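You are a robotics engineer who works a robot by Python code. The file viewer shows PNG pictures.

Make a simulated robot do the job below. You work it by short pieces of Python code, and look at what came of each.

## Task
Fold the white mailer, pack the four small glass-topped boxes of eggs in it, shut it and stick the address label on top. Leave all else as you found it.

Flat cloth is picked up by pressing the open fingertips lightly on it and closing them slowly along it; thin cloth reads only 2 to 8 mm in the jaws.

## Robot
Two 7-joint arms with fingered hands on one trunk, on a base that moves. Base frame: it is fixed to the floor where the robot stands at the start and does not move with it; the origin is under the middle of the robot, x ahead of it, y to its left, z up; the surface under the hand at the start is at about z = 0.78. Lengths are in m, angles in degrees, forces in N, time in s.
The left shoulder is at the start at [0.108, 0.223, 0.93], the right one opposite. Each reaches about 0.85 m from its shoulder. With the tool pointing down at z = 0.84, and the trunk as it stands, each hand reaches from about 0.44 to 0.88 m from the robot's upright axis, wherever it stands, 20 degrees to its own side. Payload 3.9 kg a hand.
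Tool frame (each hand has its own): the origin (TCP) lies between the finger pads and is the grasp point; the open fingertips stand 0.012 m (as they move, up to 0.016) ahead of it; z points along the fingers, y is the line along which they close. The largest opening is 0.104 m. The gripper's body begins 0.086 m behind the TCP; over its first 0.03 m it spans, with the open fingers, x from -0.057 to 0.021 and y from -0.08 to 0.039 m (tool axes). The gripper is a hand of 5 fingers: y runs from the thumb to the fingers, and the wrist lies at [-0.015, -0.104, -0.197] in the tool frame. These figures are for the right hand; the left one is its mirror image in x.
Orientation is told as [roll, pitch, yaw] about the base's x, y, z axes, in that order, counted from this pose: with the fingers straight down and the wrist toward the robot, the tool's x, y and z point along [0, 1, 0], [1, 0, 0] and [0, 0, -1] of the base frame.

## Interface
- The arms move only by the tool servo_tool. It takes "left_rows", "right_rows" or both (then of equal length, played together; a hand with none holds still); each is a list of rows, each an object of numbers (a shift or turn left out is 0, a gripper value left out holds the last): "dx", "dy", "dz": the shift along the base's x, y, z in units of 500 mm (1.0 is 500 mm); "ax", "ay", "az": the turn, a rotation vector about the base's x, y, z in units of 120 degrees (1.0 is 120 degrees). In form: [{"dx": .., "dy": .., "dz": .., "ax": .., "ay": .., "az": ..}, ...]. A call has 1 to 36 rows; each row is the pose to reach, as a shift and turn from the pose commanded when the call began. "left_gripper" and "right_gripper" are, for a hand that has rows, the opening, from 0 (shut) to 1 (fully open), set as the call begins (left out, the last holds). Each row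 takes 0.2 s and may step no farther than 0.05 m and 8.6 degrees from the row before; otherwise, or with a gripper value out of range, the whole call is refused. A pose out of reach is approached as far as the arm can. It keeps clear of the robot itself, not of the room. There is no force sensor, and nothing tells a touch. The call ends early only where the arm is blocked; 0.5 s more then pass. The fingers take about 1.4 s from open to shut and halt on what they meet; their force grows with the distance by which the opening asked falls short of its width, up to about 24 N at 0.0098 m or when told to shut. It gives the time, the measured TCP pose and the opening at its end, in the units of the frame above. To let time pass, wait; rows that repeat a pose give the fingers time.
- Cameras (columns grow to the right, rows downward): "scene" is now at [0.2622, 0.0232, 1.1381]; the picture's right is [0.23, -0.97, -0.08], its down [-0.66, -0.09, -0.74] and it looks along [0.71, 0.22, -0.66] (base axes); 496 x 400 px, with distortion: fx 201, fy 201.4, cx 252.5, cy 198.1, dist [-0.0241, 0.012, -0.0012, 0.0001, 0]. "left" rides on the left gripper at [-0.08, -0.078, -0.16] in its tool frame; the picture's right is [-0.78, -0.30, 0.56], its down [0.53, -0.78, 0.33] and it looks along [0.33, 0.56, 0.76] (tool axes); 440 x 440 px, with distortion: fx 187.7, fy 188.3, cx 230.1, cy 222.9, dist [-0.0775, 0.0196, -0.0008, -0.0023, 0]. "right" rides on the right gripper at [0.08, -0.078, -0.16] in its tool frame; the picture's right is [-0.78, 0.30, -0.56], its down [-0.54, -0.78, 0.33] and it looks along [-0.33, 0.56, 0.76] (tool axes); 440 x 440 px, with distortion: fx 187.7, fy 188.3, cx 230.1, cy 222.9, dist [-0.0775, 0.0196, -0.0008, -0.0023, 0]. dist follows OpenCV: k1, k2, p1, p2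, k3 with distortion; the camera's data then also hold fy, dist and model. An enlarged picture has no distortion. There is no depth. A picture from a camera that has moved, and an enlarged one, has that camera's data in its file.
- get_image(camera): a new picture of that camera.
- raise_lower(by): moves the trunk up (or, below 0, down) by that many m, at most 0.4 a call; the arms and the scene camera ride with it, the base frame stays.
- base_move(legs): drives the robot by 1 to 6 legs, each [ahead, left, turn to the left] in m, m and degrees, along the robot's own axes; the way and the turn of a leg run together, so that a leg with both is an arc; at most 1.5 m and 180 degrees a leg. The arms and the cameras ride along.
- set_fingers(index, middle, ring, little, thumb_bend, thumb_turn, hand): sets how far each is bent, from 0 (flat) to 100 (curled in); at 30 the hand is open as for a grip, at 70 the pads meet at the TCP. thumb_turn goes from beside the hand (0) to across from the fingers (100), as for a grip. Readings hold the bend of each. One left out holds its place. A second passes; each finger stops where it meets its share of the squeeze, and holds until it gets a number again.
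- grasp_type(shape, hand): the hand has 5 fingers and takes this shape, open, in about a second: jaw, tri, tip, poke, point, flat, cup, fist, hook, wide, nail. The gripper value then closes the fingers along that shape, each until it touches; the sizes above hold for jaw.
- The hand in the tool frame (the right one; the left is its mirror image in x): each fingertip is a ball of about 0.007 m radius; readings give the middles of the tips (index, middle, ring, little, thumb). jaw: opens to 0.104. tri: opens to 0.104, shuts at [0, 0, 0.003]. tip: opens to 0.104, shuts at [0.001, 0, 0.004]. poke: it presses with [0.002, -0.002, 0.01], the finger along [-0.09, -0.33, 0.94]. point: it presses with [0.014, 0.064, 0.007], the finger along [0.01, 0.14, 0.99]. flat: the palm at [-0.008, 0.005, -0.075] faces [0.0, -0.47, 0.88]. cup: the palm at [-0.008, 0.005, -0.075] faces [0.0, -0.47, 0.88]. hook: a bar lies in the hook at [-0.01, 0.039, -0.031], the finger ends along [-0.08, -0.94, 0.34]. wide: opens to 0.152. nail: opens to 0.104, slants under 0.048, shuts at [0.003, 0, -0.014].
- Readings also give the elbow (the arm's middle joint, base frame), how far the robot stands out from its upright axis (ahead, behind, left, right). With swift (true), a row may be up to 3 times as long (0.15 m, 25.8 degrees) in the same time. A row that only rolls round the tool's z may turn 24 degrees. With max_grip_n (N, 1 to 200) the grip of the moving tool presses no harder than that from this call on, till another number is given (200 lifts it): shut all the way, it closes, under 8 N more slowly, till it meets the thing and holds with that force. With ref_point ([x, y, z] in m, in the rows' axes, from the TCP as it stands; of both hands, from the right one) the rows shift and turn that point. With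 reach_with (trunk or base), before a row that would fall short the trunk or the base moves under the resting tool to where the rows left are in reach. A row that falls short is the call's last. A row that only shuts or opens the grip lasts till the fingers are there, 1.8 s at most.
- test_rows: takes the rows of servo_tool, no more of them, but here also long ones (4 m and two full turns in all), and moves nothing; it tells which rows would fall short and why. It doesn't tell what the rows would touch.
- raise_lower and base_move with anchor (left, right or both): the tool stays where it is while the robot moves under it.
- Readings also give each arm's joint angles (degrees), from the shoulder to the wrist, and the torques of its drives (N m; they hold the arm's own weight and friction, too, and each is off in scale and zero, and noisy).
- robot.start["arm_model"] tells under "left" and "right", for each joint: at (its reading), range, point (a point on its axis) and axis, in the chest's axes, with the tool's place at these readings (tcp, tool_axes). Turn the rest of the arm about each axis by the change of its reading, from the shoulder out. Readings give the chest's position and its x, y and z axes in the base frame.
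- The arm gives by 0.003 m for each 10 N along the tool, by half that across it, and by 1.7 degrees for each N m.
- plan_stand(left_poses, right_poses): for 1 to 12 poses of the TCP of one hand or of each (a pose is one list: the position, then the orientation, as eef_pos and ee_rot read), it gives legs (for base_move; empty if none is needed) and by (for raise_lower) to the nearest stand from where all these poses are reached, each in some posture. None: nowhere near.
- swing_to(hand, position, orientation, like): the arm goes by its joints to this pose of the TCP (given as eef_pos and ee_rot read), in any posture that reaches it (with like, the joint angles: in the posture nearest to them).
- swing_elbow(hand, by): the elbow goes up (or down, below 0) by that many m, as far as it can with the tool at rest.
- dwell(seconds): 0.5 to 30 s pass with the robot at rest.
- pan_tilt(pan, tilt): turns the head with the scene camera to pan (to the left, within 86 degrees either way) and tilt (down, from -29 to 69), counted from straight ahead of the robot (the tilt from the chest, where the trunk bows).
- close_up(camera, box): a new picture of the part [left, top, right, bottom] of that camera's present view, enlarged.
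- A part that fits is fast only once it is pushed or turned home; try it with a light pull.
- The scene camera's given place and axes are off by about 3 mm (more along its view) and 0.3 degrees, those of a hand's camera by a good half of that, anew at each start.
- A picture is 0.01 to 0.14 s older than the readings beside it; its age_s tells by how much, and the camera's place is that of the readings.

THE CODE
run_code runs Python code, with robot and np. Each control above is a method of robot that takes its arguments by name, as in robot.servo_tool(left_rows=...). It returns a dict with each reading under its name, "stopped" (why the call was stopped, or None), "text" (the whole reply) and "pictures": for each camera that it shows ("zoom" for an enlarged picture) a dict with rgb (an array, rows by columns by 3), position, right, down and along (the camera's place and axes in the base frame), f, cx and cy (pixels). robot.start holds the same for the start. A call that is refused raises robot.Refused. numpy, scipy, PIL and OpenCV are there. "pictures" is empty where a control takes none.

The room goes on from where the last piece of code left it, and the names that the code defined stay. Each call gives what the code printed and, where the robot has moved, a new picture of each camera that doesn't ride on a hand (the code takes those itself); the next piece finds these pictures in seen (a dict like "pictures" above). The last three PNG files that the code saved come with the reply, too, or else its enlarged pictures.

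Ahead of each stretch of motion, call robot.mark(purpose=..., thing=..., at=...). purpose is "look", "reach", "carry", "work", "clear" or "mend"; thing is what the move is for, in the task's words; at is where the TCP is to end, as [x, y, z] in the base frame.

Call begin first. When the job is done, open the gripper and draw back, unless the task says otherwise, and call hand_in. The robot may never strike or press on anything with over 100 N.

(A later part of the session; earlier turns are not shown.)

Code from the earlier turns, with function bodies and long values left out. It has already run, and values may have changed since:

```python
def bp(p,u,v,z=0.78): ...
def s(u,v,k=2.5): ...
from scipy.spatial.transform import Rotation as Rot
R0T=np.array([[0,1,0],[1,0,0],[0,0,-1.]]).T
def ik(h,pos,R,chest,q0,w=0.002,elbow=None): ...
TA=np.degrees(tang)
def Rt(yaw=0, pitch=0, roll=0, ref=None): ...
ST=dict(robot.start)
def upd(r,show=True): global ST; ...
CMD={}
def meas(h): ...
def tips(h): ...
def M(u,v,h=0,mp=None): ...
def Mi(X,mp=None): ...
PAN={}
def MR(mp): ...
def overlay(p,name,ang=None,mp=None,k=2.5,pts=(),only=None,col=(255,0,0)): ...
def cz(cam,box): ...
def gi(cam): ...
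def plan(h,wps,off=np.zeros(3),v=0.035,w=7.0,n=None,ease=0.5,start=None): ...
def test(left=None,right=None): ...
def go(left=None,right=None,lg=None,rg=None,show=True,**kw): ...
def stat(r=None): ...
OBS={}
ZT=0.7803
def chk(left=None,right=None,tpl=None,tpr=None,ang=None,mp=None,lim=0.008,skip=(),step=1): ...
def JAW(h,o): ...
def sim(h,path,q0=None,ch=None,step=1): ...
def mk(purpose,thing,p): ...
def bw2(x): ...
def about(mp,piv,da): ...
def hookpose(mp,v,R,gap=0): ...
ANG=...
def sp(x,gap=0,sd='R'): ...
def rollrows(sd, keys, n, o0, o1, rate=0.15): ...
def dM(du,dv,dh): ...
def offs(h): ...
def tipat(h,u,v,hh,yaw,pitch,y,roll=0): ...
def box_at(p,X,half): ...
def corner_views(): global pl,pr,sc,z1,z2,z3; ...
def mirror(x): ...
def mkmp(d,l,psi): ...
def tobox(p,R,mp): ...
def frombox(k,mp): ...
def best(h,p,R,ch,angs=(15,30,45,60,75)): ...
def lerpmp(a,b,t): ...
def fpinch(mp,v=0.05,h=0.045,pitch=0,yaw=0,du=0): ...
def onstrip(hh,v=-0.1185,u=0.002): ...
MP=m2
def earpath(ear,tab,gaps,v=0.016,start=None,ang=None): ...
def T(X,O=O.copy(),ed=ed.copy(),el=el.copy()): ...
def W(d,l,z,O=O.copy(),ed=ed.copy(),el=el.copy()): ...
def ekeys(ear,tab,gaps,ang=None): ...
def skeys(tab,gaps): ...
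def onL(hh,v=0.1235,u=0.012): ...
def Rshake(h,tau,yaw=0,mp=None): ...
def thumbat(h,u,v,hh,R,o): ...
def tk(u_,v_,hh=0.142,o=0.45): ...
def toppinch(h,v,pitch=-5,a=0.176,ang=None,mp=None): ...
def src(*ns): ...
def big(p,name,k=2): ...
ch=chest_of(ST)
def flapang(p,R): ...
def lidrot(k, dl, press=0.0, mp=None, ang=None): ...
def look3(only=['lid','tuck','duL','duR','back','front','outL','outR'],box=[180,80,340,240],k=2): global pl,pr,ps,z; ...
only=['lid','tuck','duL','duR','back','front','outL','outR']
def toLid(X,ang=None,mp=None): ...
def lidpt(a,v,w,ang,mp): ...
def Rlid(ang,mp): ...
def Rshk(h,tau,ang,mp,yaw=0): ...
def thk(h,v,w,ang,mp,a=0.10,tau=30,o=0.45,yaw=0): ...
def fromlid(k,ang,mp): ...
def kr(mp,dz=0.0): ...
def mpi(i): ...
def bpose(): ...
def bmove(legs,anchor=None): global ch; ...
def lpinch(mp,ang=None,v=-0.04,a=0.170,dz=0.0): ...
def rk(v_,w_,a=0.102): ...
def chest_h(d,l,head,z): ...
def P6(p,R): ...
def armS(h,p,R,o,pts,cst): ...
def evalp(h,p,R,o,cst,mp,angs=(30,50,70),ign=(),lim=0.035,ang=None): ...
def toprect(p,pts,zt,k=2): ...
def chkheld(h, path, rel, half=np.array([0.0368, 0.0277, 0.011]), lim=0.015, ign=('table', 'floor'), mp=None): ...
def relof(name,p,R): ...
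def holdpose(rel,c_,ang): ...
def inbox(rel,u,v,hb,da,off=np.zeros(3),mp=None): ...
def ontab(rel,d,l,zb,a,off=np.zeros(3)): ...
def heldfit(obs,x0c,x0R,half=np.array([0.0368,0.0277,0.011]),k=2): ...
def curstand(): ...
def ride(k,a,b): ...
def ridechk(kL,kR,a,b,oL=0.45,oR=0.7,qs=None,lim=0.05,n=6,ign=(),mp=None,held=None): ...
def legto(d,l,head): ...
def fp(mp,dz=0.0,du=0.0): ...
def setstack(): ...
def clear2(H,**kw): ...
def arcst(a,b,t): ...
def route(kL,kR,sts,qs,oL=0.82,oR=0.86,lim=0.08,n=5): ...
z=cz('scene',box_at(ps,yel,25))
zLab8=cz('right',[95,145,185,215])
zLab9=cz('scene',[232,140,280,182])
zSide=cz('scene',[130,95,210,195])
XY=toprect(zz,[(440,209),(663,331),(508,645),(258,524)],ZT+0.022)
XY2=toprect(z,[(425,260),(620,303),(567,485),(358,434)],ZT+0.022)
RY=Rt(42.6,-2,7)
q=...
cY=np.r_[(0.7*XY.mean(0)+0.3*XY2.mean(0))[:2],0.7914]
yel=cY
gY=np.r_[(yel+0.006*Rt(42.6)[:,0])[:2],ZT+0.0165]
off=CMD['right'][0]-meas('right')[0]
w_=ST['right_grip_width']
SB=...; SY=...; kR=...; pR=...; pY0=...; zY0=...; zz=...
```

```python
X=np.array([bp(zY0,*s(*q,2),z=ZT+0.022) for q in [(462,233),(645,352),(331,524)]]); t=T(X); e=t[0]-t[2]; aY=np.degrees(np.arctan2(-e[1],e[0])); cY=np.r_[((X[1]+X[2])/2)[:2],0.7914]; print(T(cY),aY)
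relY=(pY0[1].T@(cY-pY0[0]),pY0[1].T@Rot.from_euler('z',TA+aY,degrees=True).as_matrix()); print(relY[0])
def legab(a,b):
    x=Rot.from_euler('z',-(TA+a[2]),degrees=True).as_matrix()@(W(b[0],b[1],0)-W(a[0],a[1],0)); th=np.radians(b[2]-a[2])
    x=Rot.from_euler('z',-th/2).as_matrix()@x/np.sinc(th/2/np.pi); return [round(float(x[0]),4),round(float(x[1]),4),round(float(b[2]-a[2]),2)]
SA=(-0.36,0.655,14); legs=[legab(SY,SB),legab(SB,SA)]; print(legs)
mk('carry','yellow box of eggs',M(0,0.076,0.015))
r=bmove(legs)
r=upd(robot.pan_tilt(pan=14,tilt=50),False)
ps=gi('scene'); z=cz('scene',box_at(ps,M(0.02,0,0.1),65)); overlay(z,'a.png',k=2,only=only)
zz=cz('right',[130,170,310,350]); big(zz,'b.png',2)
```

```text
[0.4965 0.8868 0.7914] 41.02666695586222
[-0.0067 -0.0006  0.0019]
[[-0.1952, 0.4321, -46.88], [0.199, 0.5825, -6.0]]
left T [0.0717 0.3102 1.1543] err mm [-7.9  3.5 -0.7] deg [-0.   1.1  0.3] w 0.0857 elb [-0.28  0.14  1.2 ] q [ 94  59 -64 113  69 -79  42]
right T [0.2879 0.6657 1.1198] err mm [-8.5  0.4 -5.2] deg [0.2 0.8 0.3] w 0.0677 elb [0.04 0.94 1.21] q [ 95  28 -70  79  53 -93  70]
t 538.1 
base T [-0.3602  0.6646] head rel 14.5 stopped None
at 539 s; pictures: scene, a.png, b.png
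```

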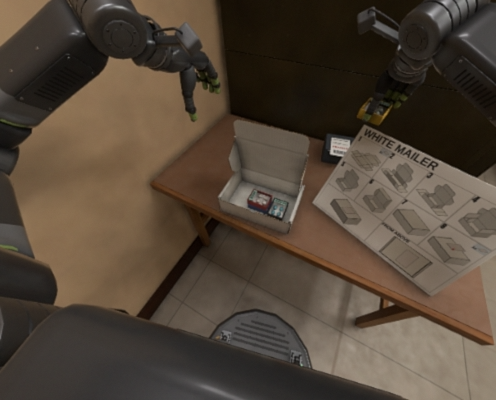

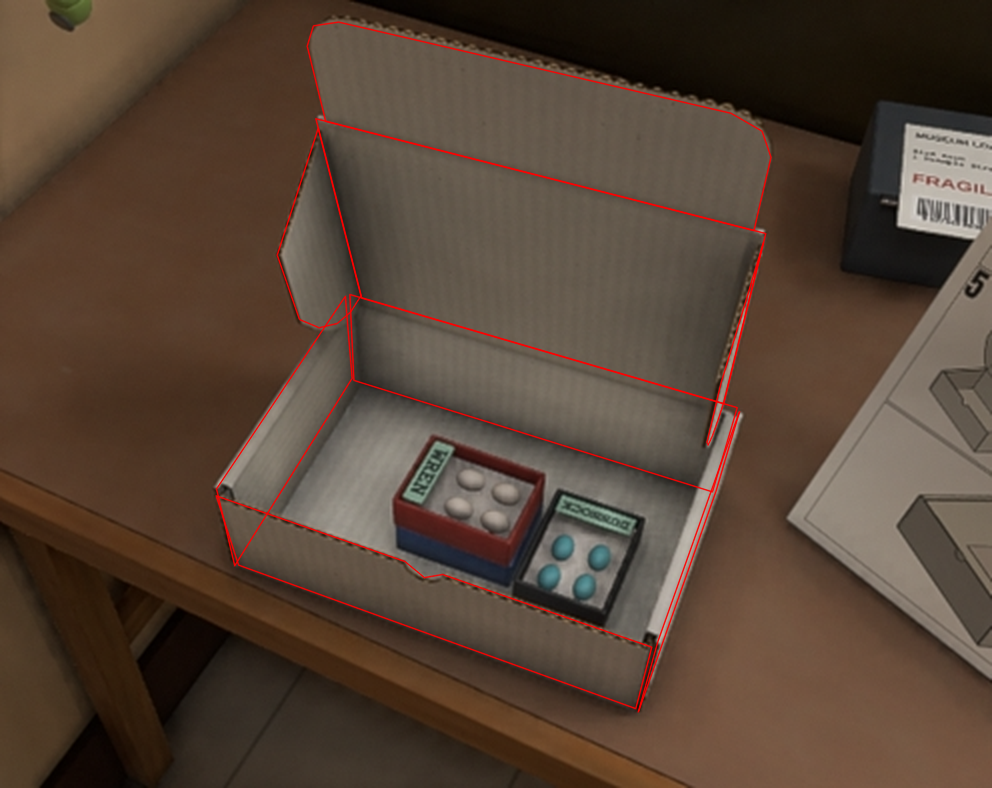

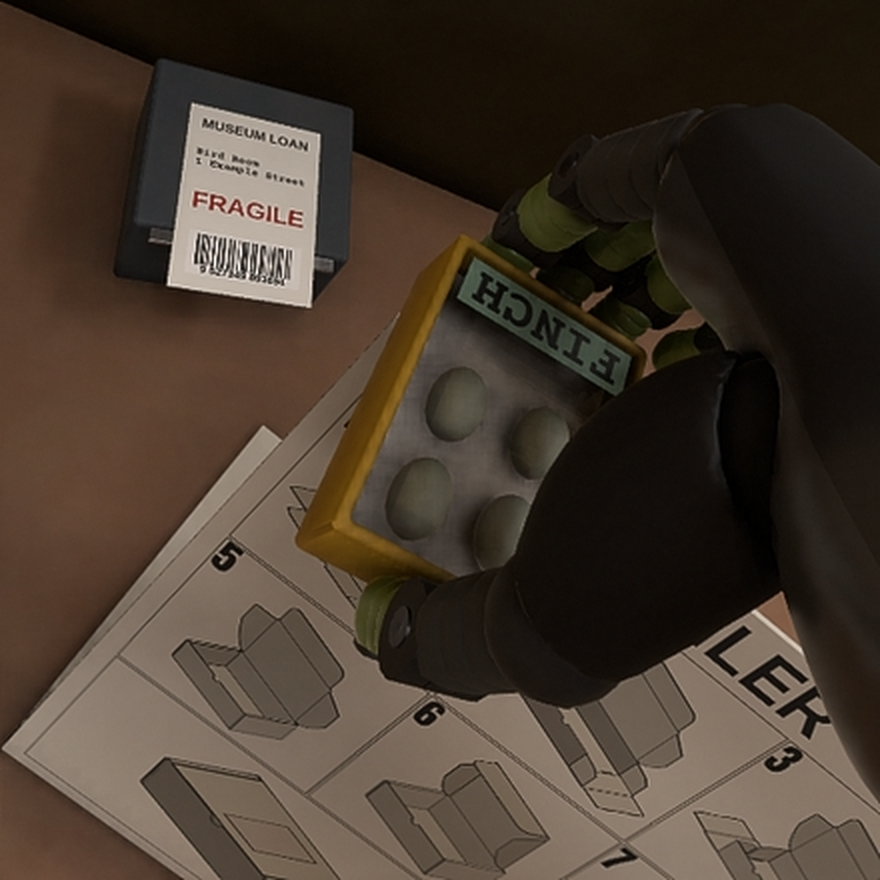

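```python
zLab10=cz('right',[145,175,210,240])
off=np.array([0.008,0.001,0.005])
wps=[ontab(relY,0.16,0.66,1.05,0,off),inbox(relY,-0.085,-0.175,0.165,3,off),inbox(relY,-0.10,-0.06,0.108,2,off),inbox(relY,-0.08,0.025,0.096,1,off),inbox(relY,-0.022,0.06,0.078,0,off),inbox(relY,-0.010,0.073,0.054,0,off)]
pR=plan('right',wps,v=0.037,w=6); print(len(pR))
pF=[inbox(relY,-0.007,0.076,hb,0) for hb in(0.04,0.02,0.0)]
sh=lambda P:[(k[0]-off,k[1]) for k in P]
chk(None,sh(pR)+pF,None,JAW('right',0.68),lim=0.022,skip=('floor','feL','beL','outL')); chkheld('right',sh(pR)+pF,relY,lim=0.015); sim('right',pR+pF,step=3); test(None,pR+[(k[0]+off,k[1]) for k in pF])
```

```text
18
15 {'R': {'front:thumbT': 12}}
16 {'R': {'front:thumb': 21, 'front:thumbT': 19}}
17 {'R': {'duL:palm': 22, 'duL:index': 21, 'red:ringT': 21}}
18 {'R': {'duL:palm': 19, 'duL:index': 19, 'inL:index': 19, 'inL:indexT': 19, 'red:ringT': 17, 'red:littleT': 20}}
19 {'R': {'duL:palm': 19, 'inL:index': 19, 'inL:indexT': 19, 'blue:ringT': 18, 'blue:littleT': 22, 'red:ring': 16, 'red:ringT': 16, 'red:little': 12, 'red:littleT': 9}}
20 {'R': {'front:thumb': 21, 'inL:index': 19, 'inL:indexT': 19, 'table:index': 18, 'table:indexT': 8, 'table:middle': 16, 'table:middleT': 6, 'table:ring': 17, 'table:ringT': 8, 'table:thumb': 16, 'table:thumbT': 5, 'blue:ring': 16, 'blue:ringT': 16, 'blue:little': 13, 'blue:littleT': 9, 'red:ring': 13, 'red:ringT': 18, 'red:little': 6, 'red:littleT': 9}}
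end q {'left': array([ 93.,  58., -64., 112.,  68., -78.,  42.]), 'right': array([ 66., -14., -91.,  56.,  28., -71.,  92.])}
15 {'front:held': 12}
17 {'red:held': 11}
18 {'inL:held': 12, 'red:held': 7}
19 {'inL:held': 12, 'blue:held': 8, 'red:held': 7}
20 {'inL:held': 12, 'blue:held': 7, 'red:held': 7}
0 [ 94.  29. -70.  81.  53. -92.  70.] [0.04 0.94 1.2 ] 
3 [ 89.  36. -70. 106.  55. -95.  79.] [0.03 0.98 1.17] 
6 [ 81.  36. -75. 122.  49. -96.  89.] [0.02 0.98 1.14] 
9 [ 75.  25. -82. 123.  39. -98.  97.] [0.03 0.92 1.1 ] 
12 [ 73.   8. -87. 106.  33. -97. 100.] [0.02 0.82 1.08] 
15 [ 73.  -6. -87.  78.  32. -86.  94.] [-0.    0.75  1.08] 
18 [ 70. -12. -89.  61.  30. -76.  91.] [-0.02  0.71  1.06] 
20 [ 67. -14. -92.  56.  28. -71.  92.] [-0.04  0.71  1.05] 
min elbow l 0.71
every row is in reach
right fingertips at the last pose, as now bent (base frame): [[0.551, 0.234, 0.794], [0.547, 0.218, 0.792], [0.544, 0.202, 0.795], [0.539, 0.186, 0.805], [0.467, 0.244, 0.794]]
at 539 s; pictures: scene, 864_zoom.png
```

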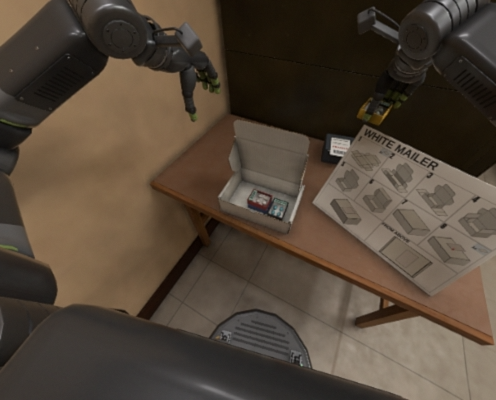

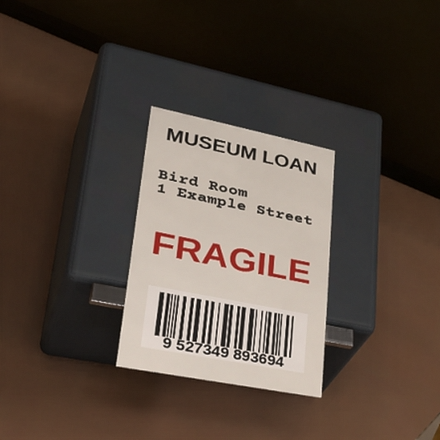

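```python
wps[3]=inbox(relY,-0.08,0.025,0.102,1,off); wps[4]=inbox(relY,-0.022,0.06,0.083,0,off)
pR=plan('right',wps,v=0.037,w=6)
r=go(None,pR)
pm,Rm_=meas('right'); print(Mi(pm+Rm_@relY[0])-[0,0,0.011],Rot.from_matrix(MR(MP).T@Rm_@relY[1]).as_euler('ZYX',degrees=True))
ps=gi('scene'); z=cz('scene',box_at(ps,M(0.0,0.03,0.05),40)); big(z,'a.png',2); zz=cz('right',[90,150,350,410]); overlay(zz,'b.png',k=2,only=['floor','back','front','inL','inR'])
```

```text
left T [0.0719 0.31   1.1546] err mm [-7.7  3.6 -0.4] deg [0.  1.  0.3] w 0.0857 elb [-0.28  0.13  1.2 ] q [ 94  58 -64 113  69 -80  42]
right T [0.102  0.3661 0.8528] err mm [-6.  -0.3 -3.5] deg [-0.1  0.9  0.5] w 0.0667 elb [-0.02  0.72  1.07] q [ 71 -11 -87  64  31 -78  90]
t 543.3 
[-0.0082  0.074   0.0555] [ 0.4558  0.8898 -0.3289]
at 543 s; pictures: scene, a.png, b.png
```

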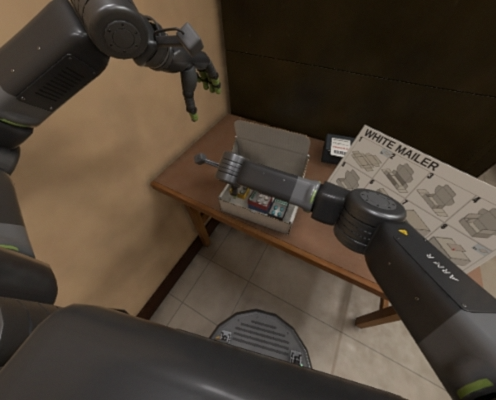

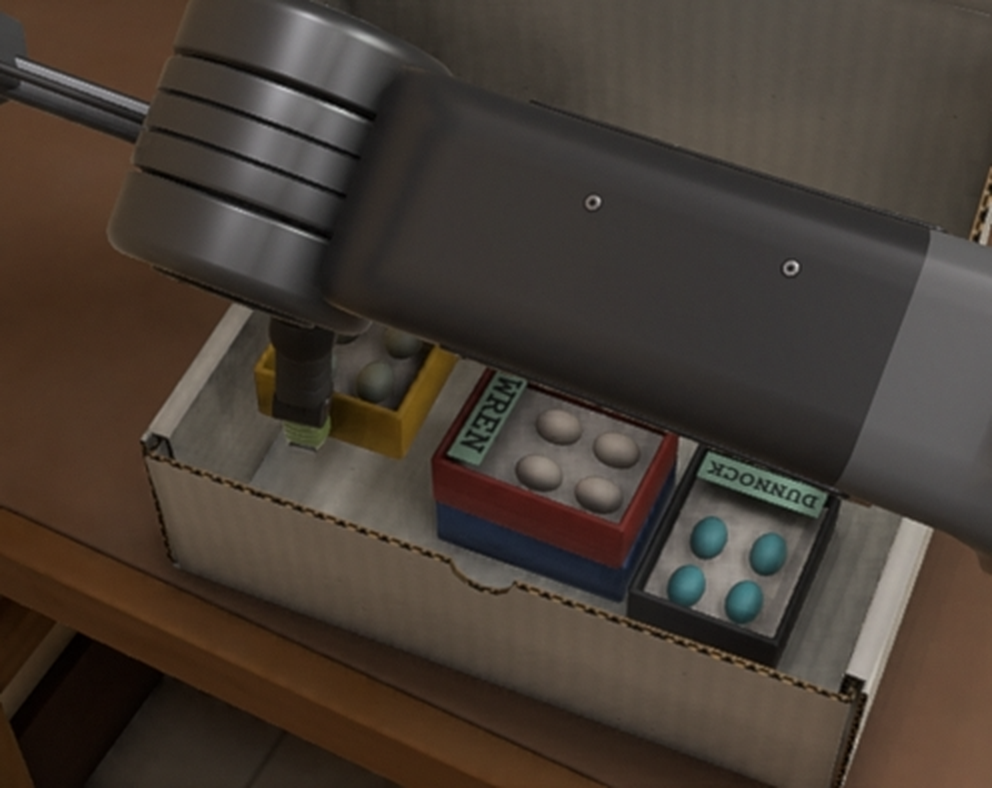

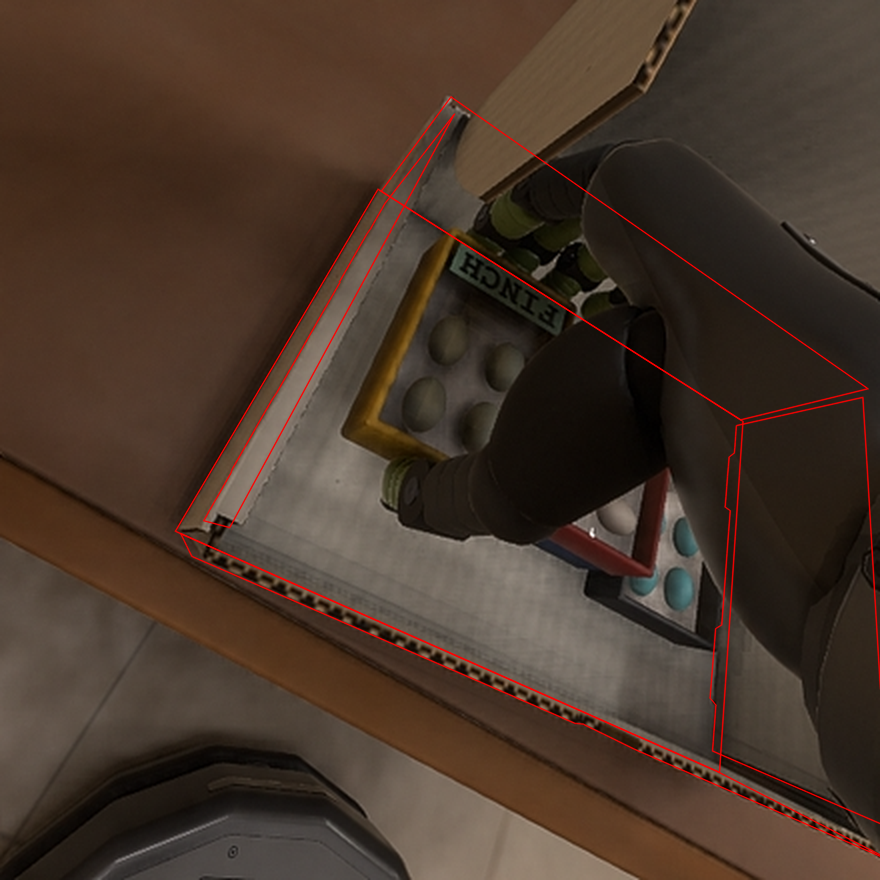

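```python
a=Mi(bp(z,*s(404,459,2),z=0.7836+0.0555)); b=Mi(bp(z,*s(431,459,2),z=0.7836+0.044)); c_=Mi(bp(z,*s(261,412,2),z=0.7836+0.0555)); print(a,b,c_,Mi(bp(z,*s(170,437,2),z=0.7836+0.075)))
gap=a[1]-b[1]; dv=0.005-gap; print('gap',gap,'dv',dv)
kR=CMD['right']; du=0.002; dh=-0.0555
if -0.006<dv<0.006:
    pR=[(kR[0]+dM(du*min(1,5*t),dv*min(1,8*t),dh*t),kR[1]) for t in(0.06,0.17,0.36,0.58,0.78,0.91,0.97,1.0)]
    r=go(None,pR); pm,Rm_=meas('right'); print(Mi(pm+Rm_@relY[0])-[0,0,0.011])
    z=cz('scene',box_at(ps,M(0.0,0.03,0.05),40)); big(z,'a.png',2); zz=cz('right',[90,150,350,410]); big(zz,'b.png',2)
```

```text
[-0.0429  0.0479  0.0555] [-0.0314  0.0431  0.044 ] [-0.0434  0.1032  0.0555] [-0.0781  0.1179  0.075 ]
gap 0.004818042946705611 dv 0.00018195705329438882
left T [0.0717 0.3101 1.1547] err mm [-7.9  3.6 -0.3] deg [0.  1.  0.3] w 0.0857 elb [-0.28  0.14  1.2 ] q [ 94  58 -64 113  69 -79  42]
right T [0.1018 0.3661 0.7965] err mm [-8.2 -0.  -4.3] deg [-0.2  0.6  0.3] w 0.0669 elb [-0.04  0.71  1.05] q [ 66 -13 -90  57  28 -71  91]
t 545.3 
[-0.0084  0.0741 -0.0008]
at 545 s; pictures: scene, a.png, b.png
```

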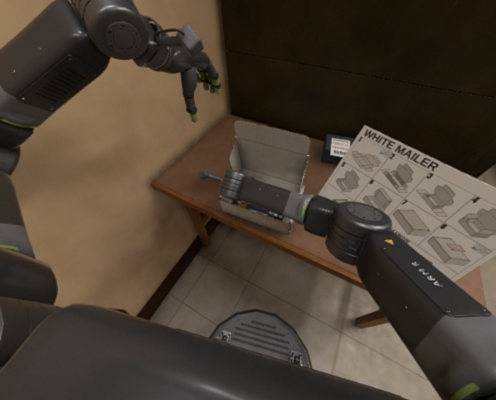

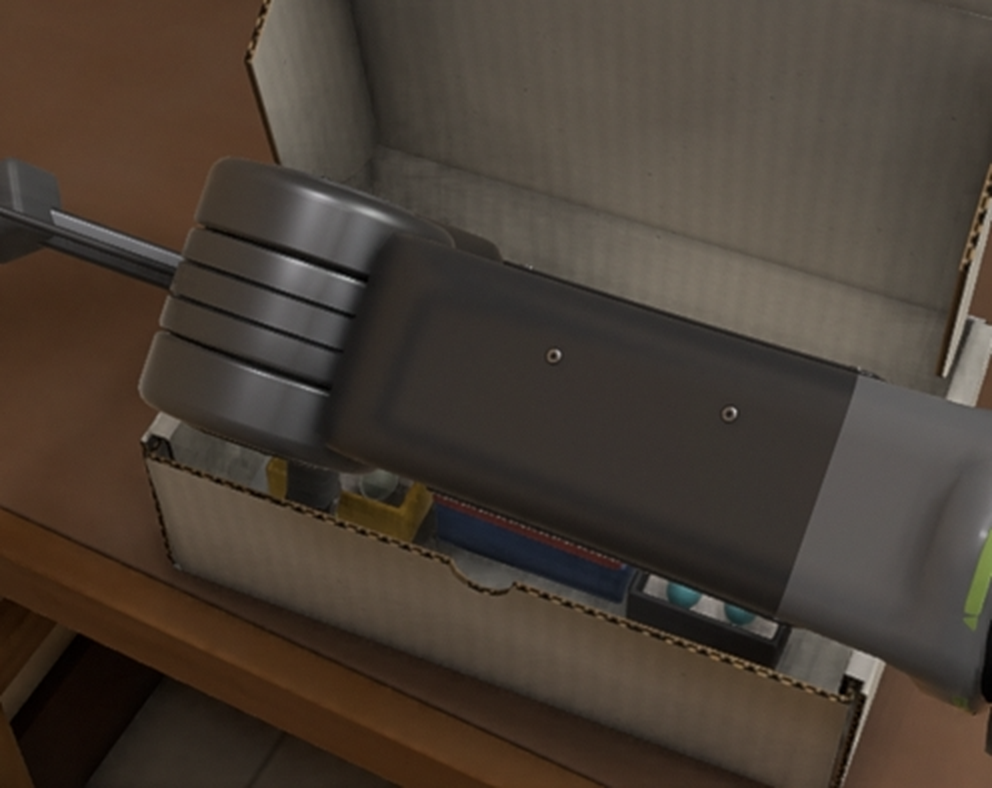

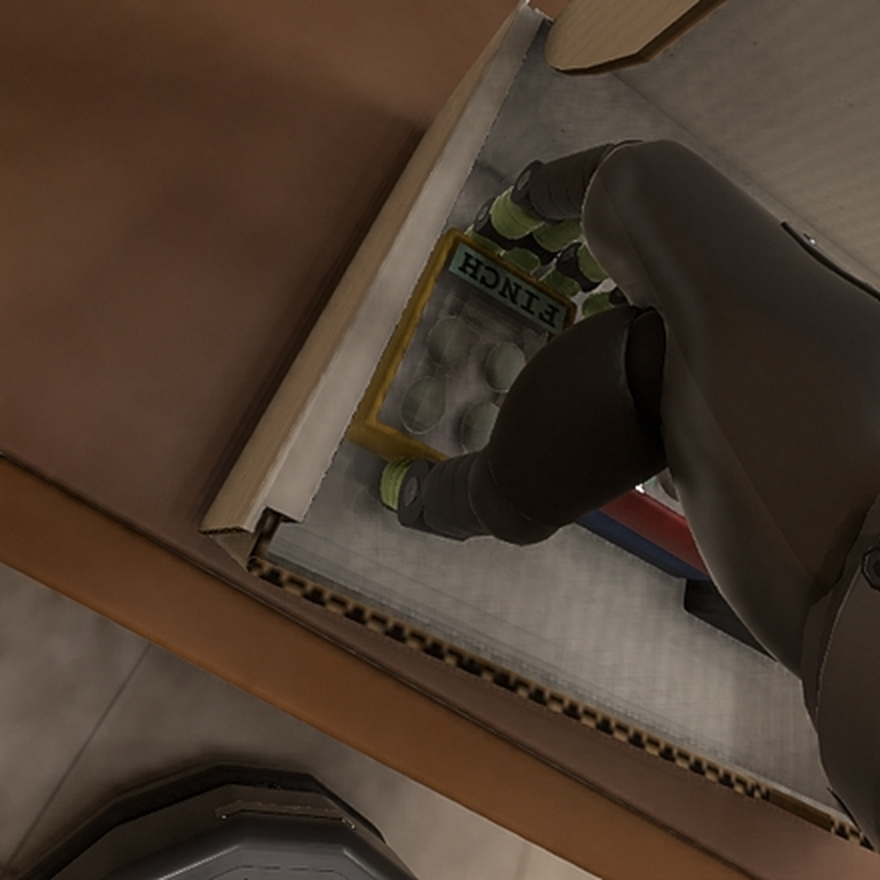

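```python
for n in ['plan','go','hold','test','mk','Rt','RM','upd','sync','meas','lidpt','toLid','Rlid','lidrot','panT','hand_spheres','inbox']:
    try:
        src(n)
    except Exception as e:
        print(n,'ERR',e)
print(ANG); print(MP); print({k:(T(v[0]).round(3),v[1],v[2]) for k,v in OBS.items()})
print({k:v['poly'] for k,v in PAN.items() if k in('lid','tuck','duL','duR')})
```

```text
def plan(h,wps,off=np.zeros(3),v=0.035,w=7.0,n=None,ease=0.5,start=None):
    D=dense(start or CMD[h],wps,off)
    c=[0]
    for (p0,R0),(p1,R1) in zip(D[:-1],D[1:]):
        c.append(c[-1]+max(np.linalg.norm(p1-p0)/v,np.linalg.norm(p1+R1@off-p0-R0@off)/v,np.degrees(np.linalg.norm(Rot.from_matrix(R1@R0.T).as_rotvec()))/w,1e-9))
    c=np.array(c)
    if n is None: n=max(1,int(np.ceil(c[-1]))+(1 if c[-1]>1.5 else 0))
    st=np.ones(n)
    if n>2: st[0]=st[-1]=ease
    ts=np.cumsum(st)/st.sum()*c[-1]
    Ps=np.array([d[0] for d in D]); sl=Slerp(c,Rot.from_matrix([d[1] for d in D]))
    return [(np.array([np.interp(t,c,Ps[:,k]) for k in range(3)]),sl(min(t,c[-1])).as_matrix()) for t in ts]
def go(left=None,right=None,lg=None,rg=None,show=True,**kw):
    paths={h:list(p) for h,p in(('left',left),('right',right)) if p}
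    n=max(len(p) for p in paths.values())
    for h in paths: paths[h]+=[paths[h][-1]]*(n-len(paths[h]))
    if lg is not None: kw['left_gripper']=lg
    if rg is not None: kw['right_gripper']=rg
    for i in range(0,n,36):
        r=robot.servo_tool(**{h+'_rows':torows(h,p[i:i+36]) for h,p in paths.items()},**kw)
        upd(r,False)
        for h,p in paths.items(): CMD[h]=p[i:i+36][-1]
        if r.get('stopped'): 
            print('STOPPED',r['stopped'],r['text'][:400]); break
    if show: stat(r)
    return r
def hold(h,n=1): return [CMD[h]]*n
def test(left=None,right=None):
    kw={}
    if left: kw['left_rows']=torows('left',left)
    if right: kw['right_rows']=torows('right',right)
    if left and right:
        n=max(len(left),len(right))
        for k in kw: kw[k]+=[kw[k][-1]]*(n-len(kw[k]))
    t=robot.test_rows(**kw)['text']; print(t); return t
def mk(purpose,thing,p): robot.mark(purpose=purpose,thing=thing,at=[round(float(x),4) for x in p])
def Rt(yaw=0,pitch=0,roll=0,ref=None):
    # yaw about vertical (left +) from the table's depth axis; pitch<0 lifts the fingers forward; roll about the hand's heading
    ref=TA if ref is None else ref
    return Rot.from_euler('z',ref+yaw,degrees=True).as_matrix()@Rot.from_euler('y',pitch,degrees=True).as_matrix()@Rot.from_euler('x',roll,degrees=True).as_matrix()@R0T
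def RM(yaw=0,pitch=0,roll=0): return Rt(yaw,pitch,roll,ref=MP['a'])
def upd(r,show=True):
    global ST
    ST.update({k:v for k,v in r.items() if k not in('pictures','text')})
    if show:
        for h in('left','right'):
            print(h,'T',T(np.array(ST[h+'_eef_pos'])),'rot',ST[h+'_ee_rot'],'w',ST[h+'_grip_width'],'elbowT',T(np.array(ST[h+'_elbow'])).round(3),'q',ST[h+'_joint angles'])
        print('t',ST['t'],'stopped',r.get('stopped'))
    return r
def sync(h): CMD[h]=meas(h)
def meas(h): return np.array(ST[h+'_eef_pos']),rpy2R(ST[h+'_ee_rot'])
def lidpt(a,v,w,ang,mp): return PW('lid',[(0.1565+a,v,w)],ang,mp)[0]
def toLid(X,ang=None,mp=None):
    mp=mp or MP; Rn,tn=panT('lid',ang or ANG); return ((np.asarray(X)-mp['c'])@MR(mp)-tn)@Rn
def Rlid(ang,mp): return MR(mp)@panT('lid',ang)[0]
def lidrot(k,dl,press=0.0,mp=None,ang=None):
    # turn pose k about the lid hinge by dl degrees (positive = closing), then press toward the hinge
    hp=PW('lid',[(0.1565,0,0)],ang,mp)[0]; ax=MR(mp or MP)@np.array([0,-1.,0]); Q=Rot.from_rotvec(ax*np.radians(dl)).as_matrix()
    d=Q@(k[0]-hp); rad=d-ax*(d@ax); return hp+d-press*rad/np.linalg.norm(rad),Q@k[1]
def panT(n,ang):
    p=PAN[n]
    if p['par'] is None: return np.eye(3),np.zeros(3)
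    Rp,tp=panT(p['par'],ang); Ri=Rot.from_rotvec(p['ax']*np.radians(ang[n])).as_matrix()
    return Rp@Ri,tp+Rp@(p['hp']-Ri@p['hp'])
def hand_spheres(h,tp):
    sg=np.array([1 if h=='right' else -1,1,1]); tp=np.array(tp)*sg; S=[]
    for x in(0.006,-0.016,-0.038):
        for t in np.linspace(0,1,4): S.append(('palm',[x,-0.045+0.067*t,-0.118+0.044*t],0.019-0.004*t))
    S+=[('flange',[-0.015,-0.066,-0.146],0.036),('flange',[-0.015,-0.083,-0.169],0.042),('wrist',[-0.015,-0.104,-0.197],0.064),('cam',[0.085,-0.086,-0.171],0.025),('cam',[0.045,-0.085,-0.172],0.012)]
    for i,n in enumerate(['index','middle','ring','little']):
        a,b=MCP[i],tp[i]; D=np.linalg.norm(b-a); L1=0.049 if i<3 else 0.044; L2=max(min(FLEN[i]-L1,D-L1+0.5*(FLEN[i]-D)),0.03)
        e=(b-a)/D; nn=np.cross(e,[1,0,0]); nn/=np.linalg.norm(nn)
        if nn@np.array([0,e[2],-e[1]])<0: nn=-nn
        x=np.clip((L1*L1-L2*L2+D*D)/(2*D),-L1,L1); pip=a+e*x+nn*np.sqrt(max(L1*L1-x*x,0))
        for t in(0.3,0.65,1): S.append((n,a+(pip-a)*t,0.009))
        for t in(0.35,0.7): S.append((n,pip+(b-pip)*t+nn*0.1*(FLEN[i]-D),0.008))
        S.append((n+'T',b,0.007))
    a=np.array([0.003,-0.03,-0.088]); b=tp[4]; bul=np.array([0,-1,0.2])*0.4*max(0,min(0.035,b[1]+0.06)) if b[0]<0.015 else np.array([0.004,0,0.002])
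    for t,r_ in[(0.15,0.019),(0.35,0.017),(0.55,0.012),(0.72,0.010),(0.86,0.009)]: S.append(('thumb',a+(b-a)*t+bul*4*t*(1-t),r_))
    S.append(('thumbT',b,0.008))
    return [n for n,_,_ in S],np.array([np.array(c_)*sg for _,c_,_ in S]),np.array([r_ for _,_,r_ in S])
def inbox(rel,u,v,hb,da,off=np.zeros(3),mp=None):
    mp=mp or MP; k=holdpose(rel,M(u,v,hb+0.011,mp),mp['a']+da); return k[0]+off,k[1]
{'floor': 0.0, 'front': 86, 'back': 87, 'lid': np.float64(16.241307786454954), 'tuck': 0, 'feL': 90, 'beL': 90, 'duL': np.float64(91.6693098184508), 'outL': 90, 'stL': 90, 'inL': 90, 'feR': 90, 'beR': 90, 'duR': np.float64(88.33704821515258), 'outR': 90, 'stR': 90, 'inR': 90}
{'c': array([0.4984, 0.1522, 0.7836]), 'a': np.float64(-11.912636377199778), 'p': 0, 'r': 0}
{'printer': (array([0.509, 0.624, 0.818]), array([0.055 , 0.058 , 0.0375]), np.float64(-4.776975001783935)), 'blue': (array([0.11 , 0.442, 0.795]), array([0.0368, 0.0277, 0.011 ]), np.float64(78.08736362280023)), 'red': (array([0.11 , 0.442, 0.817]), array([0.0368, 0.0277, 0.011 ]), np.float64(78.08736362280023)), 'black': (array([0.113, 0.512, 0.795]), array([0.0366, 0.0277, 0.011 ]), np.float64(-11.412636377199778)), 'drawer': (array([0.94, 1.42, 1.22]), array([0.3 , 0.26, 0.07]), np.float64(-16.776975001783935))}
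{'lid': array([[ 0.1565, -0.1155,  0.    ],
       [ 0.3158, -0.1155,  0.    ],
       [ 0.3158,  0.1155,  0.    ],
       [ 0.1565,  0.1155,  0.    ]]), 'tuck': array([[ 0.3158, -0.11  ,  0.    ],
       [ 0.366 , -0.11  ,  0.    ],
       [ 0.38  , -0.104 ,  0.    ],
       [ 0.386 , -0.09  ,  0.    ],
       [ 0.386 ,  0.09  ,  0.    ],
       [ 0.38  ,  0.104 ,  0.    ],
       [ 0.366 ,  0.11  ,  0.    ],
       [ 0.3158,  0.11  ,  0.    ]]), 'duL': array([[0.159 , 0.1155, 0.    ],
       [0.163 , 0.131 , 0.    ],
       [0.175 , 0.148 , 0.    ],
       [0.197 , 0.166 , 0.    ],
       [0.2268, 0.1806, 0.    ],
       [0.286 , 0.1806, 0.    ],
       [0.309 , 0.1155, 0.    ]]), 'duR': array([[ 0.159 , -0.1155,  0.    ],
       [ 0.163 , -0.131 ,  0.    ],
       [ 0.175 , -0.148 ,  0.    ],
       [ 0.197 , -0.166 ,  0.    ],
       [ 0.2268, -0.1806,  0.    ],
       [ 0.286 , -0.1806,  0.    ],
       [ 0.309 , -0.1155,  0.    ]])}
at 545 s; pictures: none, as the robot has not moved
```

```python
stat()
ps=gi('scene'); pr=gi('right'); pl=gi('left')
z=cz('scene',box_at(ps,M(0.02,0,0.1),65)); big(z,'a.png',2); big(pr,'b.png',2); big(pl,'c.png',2)
```

```text
left T [0.0717 0.3101 1.1547] err mm [-7.9  3.6 -0.3] deg [0.  1.  0.3] w 0.0857 elb [-0.28  0.14  1.2 ] q [ 94  58 -64 113  69 -79  42]
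right T [0.1018 0.3661 0.7965] err mm [-8.2 -0.  -4.3] deg [-0.2  0.6  0.3] w 0.0669 elb [-0.04  0.71  1.05] q [ 66 -13 -90  57  28 -71  91]
at 545 s; pictures: a.png, b.png, c.png
```

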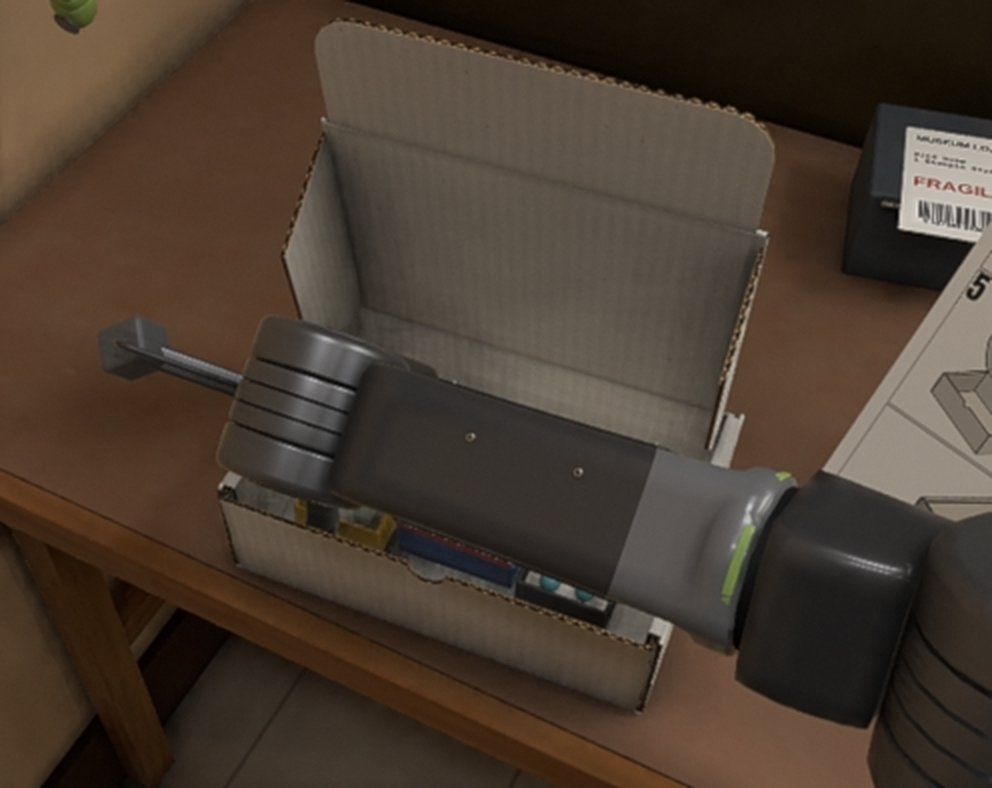

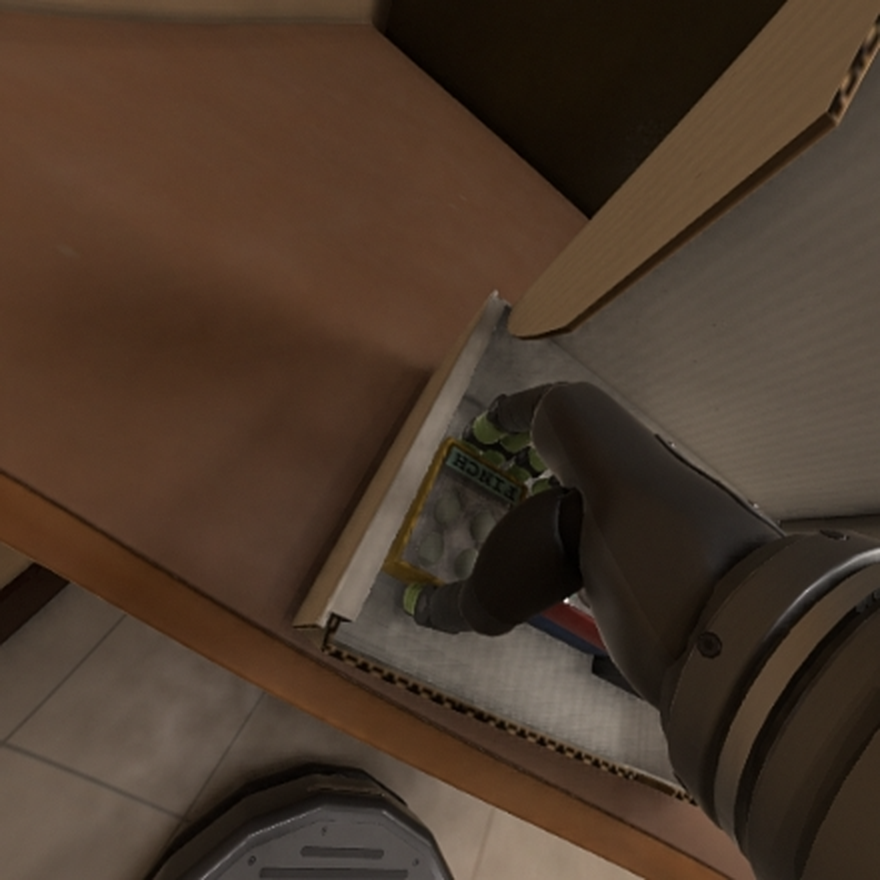

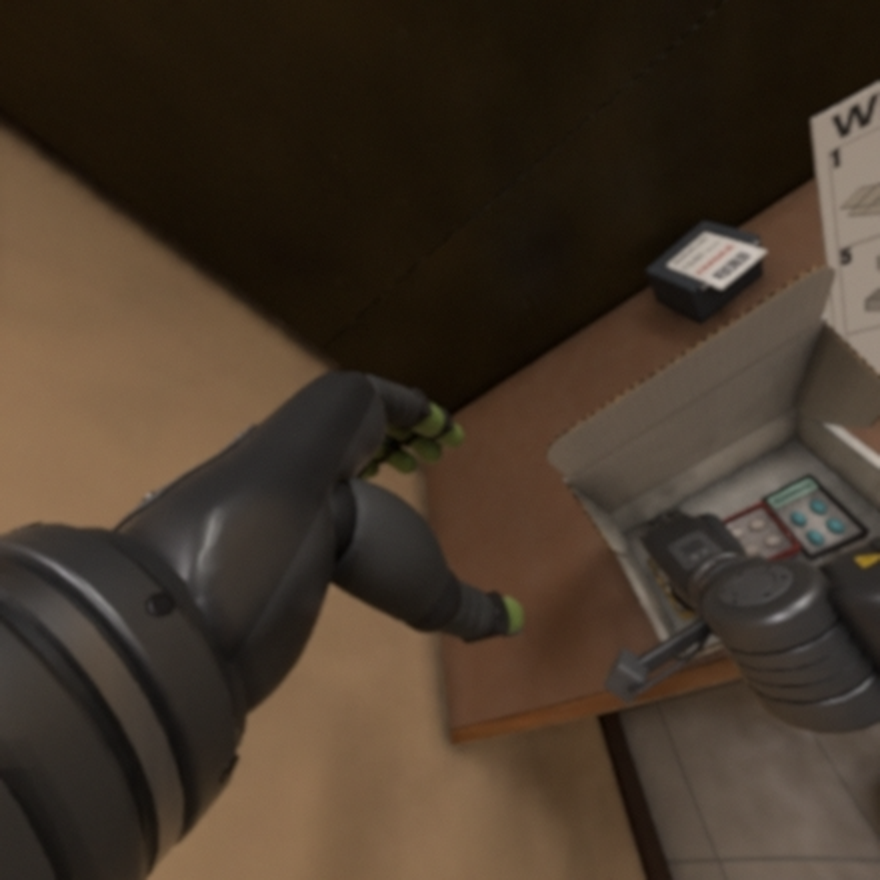

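```python
p,R=meas('right'); print(Mi(p).round(4), Mi(CMD['right'][0]).round(4))
def eul(R,ref=None):
    ref=MP['a'] if ref is None else ref
    E=Rot.from_euler('z',-ref,degrees=True).as_matrix()@R@R0T.T
    return Rot.from_matrix(E).as_euler('ZYX',degrees=True).round(1)
print(eul(R),eul(CMD['left'][1]))
print(Mi(tips('right')).round(4))
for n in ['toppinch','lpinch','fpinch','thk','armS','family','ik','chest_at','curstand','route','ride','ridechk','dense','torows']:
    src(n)
print(PAN['lid'],PAN['tuck'])
```

```text
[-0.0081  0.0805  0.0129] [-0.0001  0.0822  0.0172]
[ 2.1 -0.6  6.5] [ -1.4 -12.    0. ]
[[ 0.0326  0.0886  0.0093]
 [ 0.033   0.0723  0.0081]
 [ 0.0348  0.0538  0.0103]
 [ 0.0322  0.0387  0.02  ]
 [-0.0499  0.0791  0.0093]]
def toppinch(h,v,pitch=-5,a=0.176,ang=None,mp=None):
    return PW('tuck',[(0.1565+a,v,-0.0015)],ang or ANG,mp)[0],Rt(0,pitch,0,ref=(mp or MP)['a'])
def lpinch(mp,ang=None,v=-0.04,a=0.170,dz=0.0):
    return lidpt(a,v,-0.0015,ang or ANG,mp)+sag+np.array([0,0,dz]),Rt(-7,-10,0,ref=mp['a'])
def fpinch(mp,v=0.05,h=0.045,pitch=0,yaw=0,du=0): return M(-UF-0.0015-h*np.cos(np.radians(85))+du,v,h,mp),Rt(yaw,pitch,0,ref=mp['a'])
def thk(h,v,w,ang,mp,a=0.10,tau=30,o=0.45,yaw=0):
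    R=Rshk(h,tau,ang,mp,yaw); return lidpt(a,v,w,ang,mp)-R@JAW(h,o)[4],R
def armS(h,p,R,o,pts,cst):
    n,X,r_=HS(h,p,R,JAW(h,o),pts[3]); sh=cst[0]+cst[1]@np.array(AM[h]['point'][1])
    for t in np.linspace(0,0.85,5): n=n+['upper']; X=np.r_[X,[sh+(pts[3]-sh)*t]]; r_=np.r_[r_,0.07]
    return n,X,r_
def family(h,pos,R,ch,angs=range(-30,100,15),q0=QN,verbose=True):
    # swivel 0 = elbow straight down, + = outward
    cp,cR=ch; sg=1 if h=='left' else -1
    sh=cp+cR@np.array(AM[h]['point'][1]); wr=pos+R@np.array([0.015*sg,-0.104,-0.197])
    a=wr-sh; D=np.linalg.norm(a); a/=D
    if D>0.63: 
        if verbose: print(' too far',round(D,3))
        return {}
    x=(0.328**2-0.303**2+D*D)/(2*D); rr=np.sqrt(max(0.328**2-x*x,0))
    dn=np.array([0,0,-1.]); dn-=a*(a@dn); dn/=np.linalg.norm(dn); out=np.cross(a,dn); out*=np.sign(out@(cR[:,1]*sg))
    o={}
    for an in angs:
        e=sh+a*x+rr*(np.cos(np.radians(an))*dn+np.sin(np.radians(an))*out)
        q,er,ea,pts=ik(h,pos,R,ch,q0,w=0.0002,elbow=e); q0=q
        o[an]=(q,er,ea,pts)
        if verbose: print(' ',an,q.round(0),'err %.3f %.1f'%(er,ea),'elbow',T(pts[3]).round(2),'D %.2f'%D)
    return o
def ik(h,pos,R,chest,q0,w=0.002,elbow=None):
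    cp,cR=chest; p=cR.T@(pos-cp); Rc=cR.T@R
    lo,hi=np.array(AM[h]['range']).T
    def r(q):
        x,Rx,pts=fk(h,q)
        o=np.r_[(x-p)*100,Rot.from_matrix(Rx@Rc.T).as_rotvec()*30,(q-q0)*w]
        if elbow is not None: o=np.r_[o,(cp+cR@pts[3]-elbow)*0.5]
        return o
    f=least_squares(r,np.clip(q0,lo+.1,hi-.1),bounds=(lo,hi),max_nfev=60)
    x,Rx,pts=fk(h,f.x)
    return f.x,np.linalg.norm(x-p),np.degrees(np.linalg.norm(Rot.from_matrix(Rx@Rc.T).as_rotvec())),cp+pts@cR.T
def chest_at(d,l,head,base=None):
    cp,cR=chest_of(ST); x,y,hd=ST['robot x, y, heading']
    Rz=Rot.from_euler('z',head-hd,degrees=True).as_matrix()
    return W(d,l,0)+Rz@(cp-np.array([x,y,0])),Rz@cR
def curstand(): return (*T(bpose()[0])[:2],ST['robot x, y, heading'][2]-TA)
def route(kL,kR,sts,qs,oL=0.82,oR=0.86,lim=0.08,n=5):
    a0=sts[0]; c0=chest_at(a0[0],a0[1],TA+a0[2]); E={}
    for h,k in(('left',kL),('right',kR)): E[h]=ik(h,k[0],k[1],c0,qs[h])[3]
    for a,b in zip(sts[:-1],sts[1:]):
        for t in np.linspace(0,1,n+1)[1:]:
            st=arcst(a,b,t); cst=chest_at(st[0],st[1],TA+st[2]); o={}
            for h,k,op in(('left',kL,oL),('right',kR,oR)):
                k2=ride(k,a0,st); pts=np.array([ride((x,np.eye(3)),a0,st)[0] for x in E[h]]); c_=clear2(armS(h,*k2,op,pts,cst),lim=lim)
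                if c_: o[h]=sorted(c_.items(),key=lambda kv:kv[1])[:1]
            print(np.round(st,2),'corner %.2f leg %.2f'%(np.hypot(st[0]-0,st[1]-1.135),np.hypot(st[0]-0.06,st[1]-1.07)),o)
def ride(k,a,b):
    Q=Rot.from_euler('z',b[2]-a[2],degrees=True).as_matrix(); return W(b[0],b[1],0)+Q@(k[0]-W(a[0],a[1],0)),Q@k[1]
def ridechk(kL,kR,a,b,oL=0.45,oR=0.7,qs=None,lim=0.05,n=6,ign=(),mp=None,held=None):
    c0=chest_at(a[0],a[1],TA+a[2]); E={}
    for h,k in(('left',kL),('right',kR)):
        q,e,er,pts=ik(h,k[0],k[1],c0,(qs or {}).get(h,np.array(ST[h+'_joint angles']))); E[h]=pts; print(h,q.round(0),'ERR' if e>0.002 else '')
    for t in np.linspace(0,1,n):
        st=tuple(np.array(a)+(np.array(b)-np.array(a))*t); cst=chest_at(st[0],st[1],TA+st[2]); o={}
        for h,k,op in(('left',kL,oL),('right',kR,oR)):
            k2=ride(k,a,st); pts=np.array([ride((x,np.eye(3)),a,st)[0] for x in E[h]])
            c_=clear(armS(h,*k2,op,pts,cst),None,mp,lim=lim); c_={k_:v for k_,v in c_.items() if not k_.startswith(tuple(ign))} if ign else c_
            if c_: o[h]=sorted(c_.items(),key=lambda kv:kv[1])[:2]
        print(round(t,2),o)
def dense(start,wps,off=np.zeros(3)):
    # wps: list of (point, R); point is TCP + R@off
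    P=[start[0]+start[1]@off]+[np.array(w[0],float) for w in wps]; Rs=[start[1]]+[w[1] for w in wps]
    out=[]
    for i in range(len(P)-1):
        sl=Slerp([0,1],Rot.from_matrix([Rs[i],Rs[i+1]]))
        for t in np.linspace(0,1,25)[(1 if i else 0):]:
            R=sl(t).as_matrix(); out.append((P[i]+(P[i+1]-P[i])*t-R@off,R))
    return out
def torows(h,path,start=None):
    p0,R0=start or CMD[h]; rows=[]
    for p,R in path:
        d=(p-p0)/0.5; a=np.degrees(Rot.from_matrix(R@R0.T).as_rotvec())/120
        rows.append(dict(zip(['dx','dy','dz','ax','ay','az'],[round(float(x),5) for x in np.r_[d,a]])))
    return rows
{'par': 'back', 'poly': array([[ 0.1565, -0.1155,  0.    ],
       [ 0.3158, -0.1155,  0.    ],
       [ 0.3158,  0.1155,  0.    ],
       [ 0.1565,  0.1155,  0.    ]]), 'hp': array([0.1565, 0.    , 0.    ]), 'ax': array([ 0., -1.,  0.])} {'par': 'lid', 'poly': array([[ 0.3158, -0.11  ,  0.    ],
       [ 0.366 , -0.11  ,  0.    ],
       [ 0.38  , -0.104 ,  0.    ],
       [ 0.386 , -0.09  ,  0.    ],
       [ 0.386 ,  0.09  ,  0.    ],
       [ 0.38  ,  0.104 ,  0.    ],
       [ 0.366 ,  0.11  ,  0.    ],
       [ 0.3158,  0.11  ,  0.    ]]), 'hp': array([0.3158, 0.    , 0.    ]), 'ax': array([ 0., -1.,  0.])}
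at 545 s; pictures: none, as the robot has not moved
```

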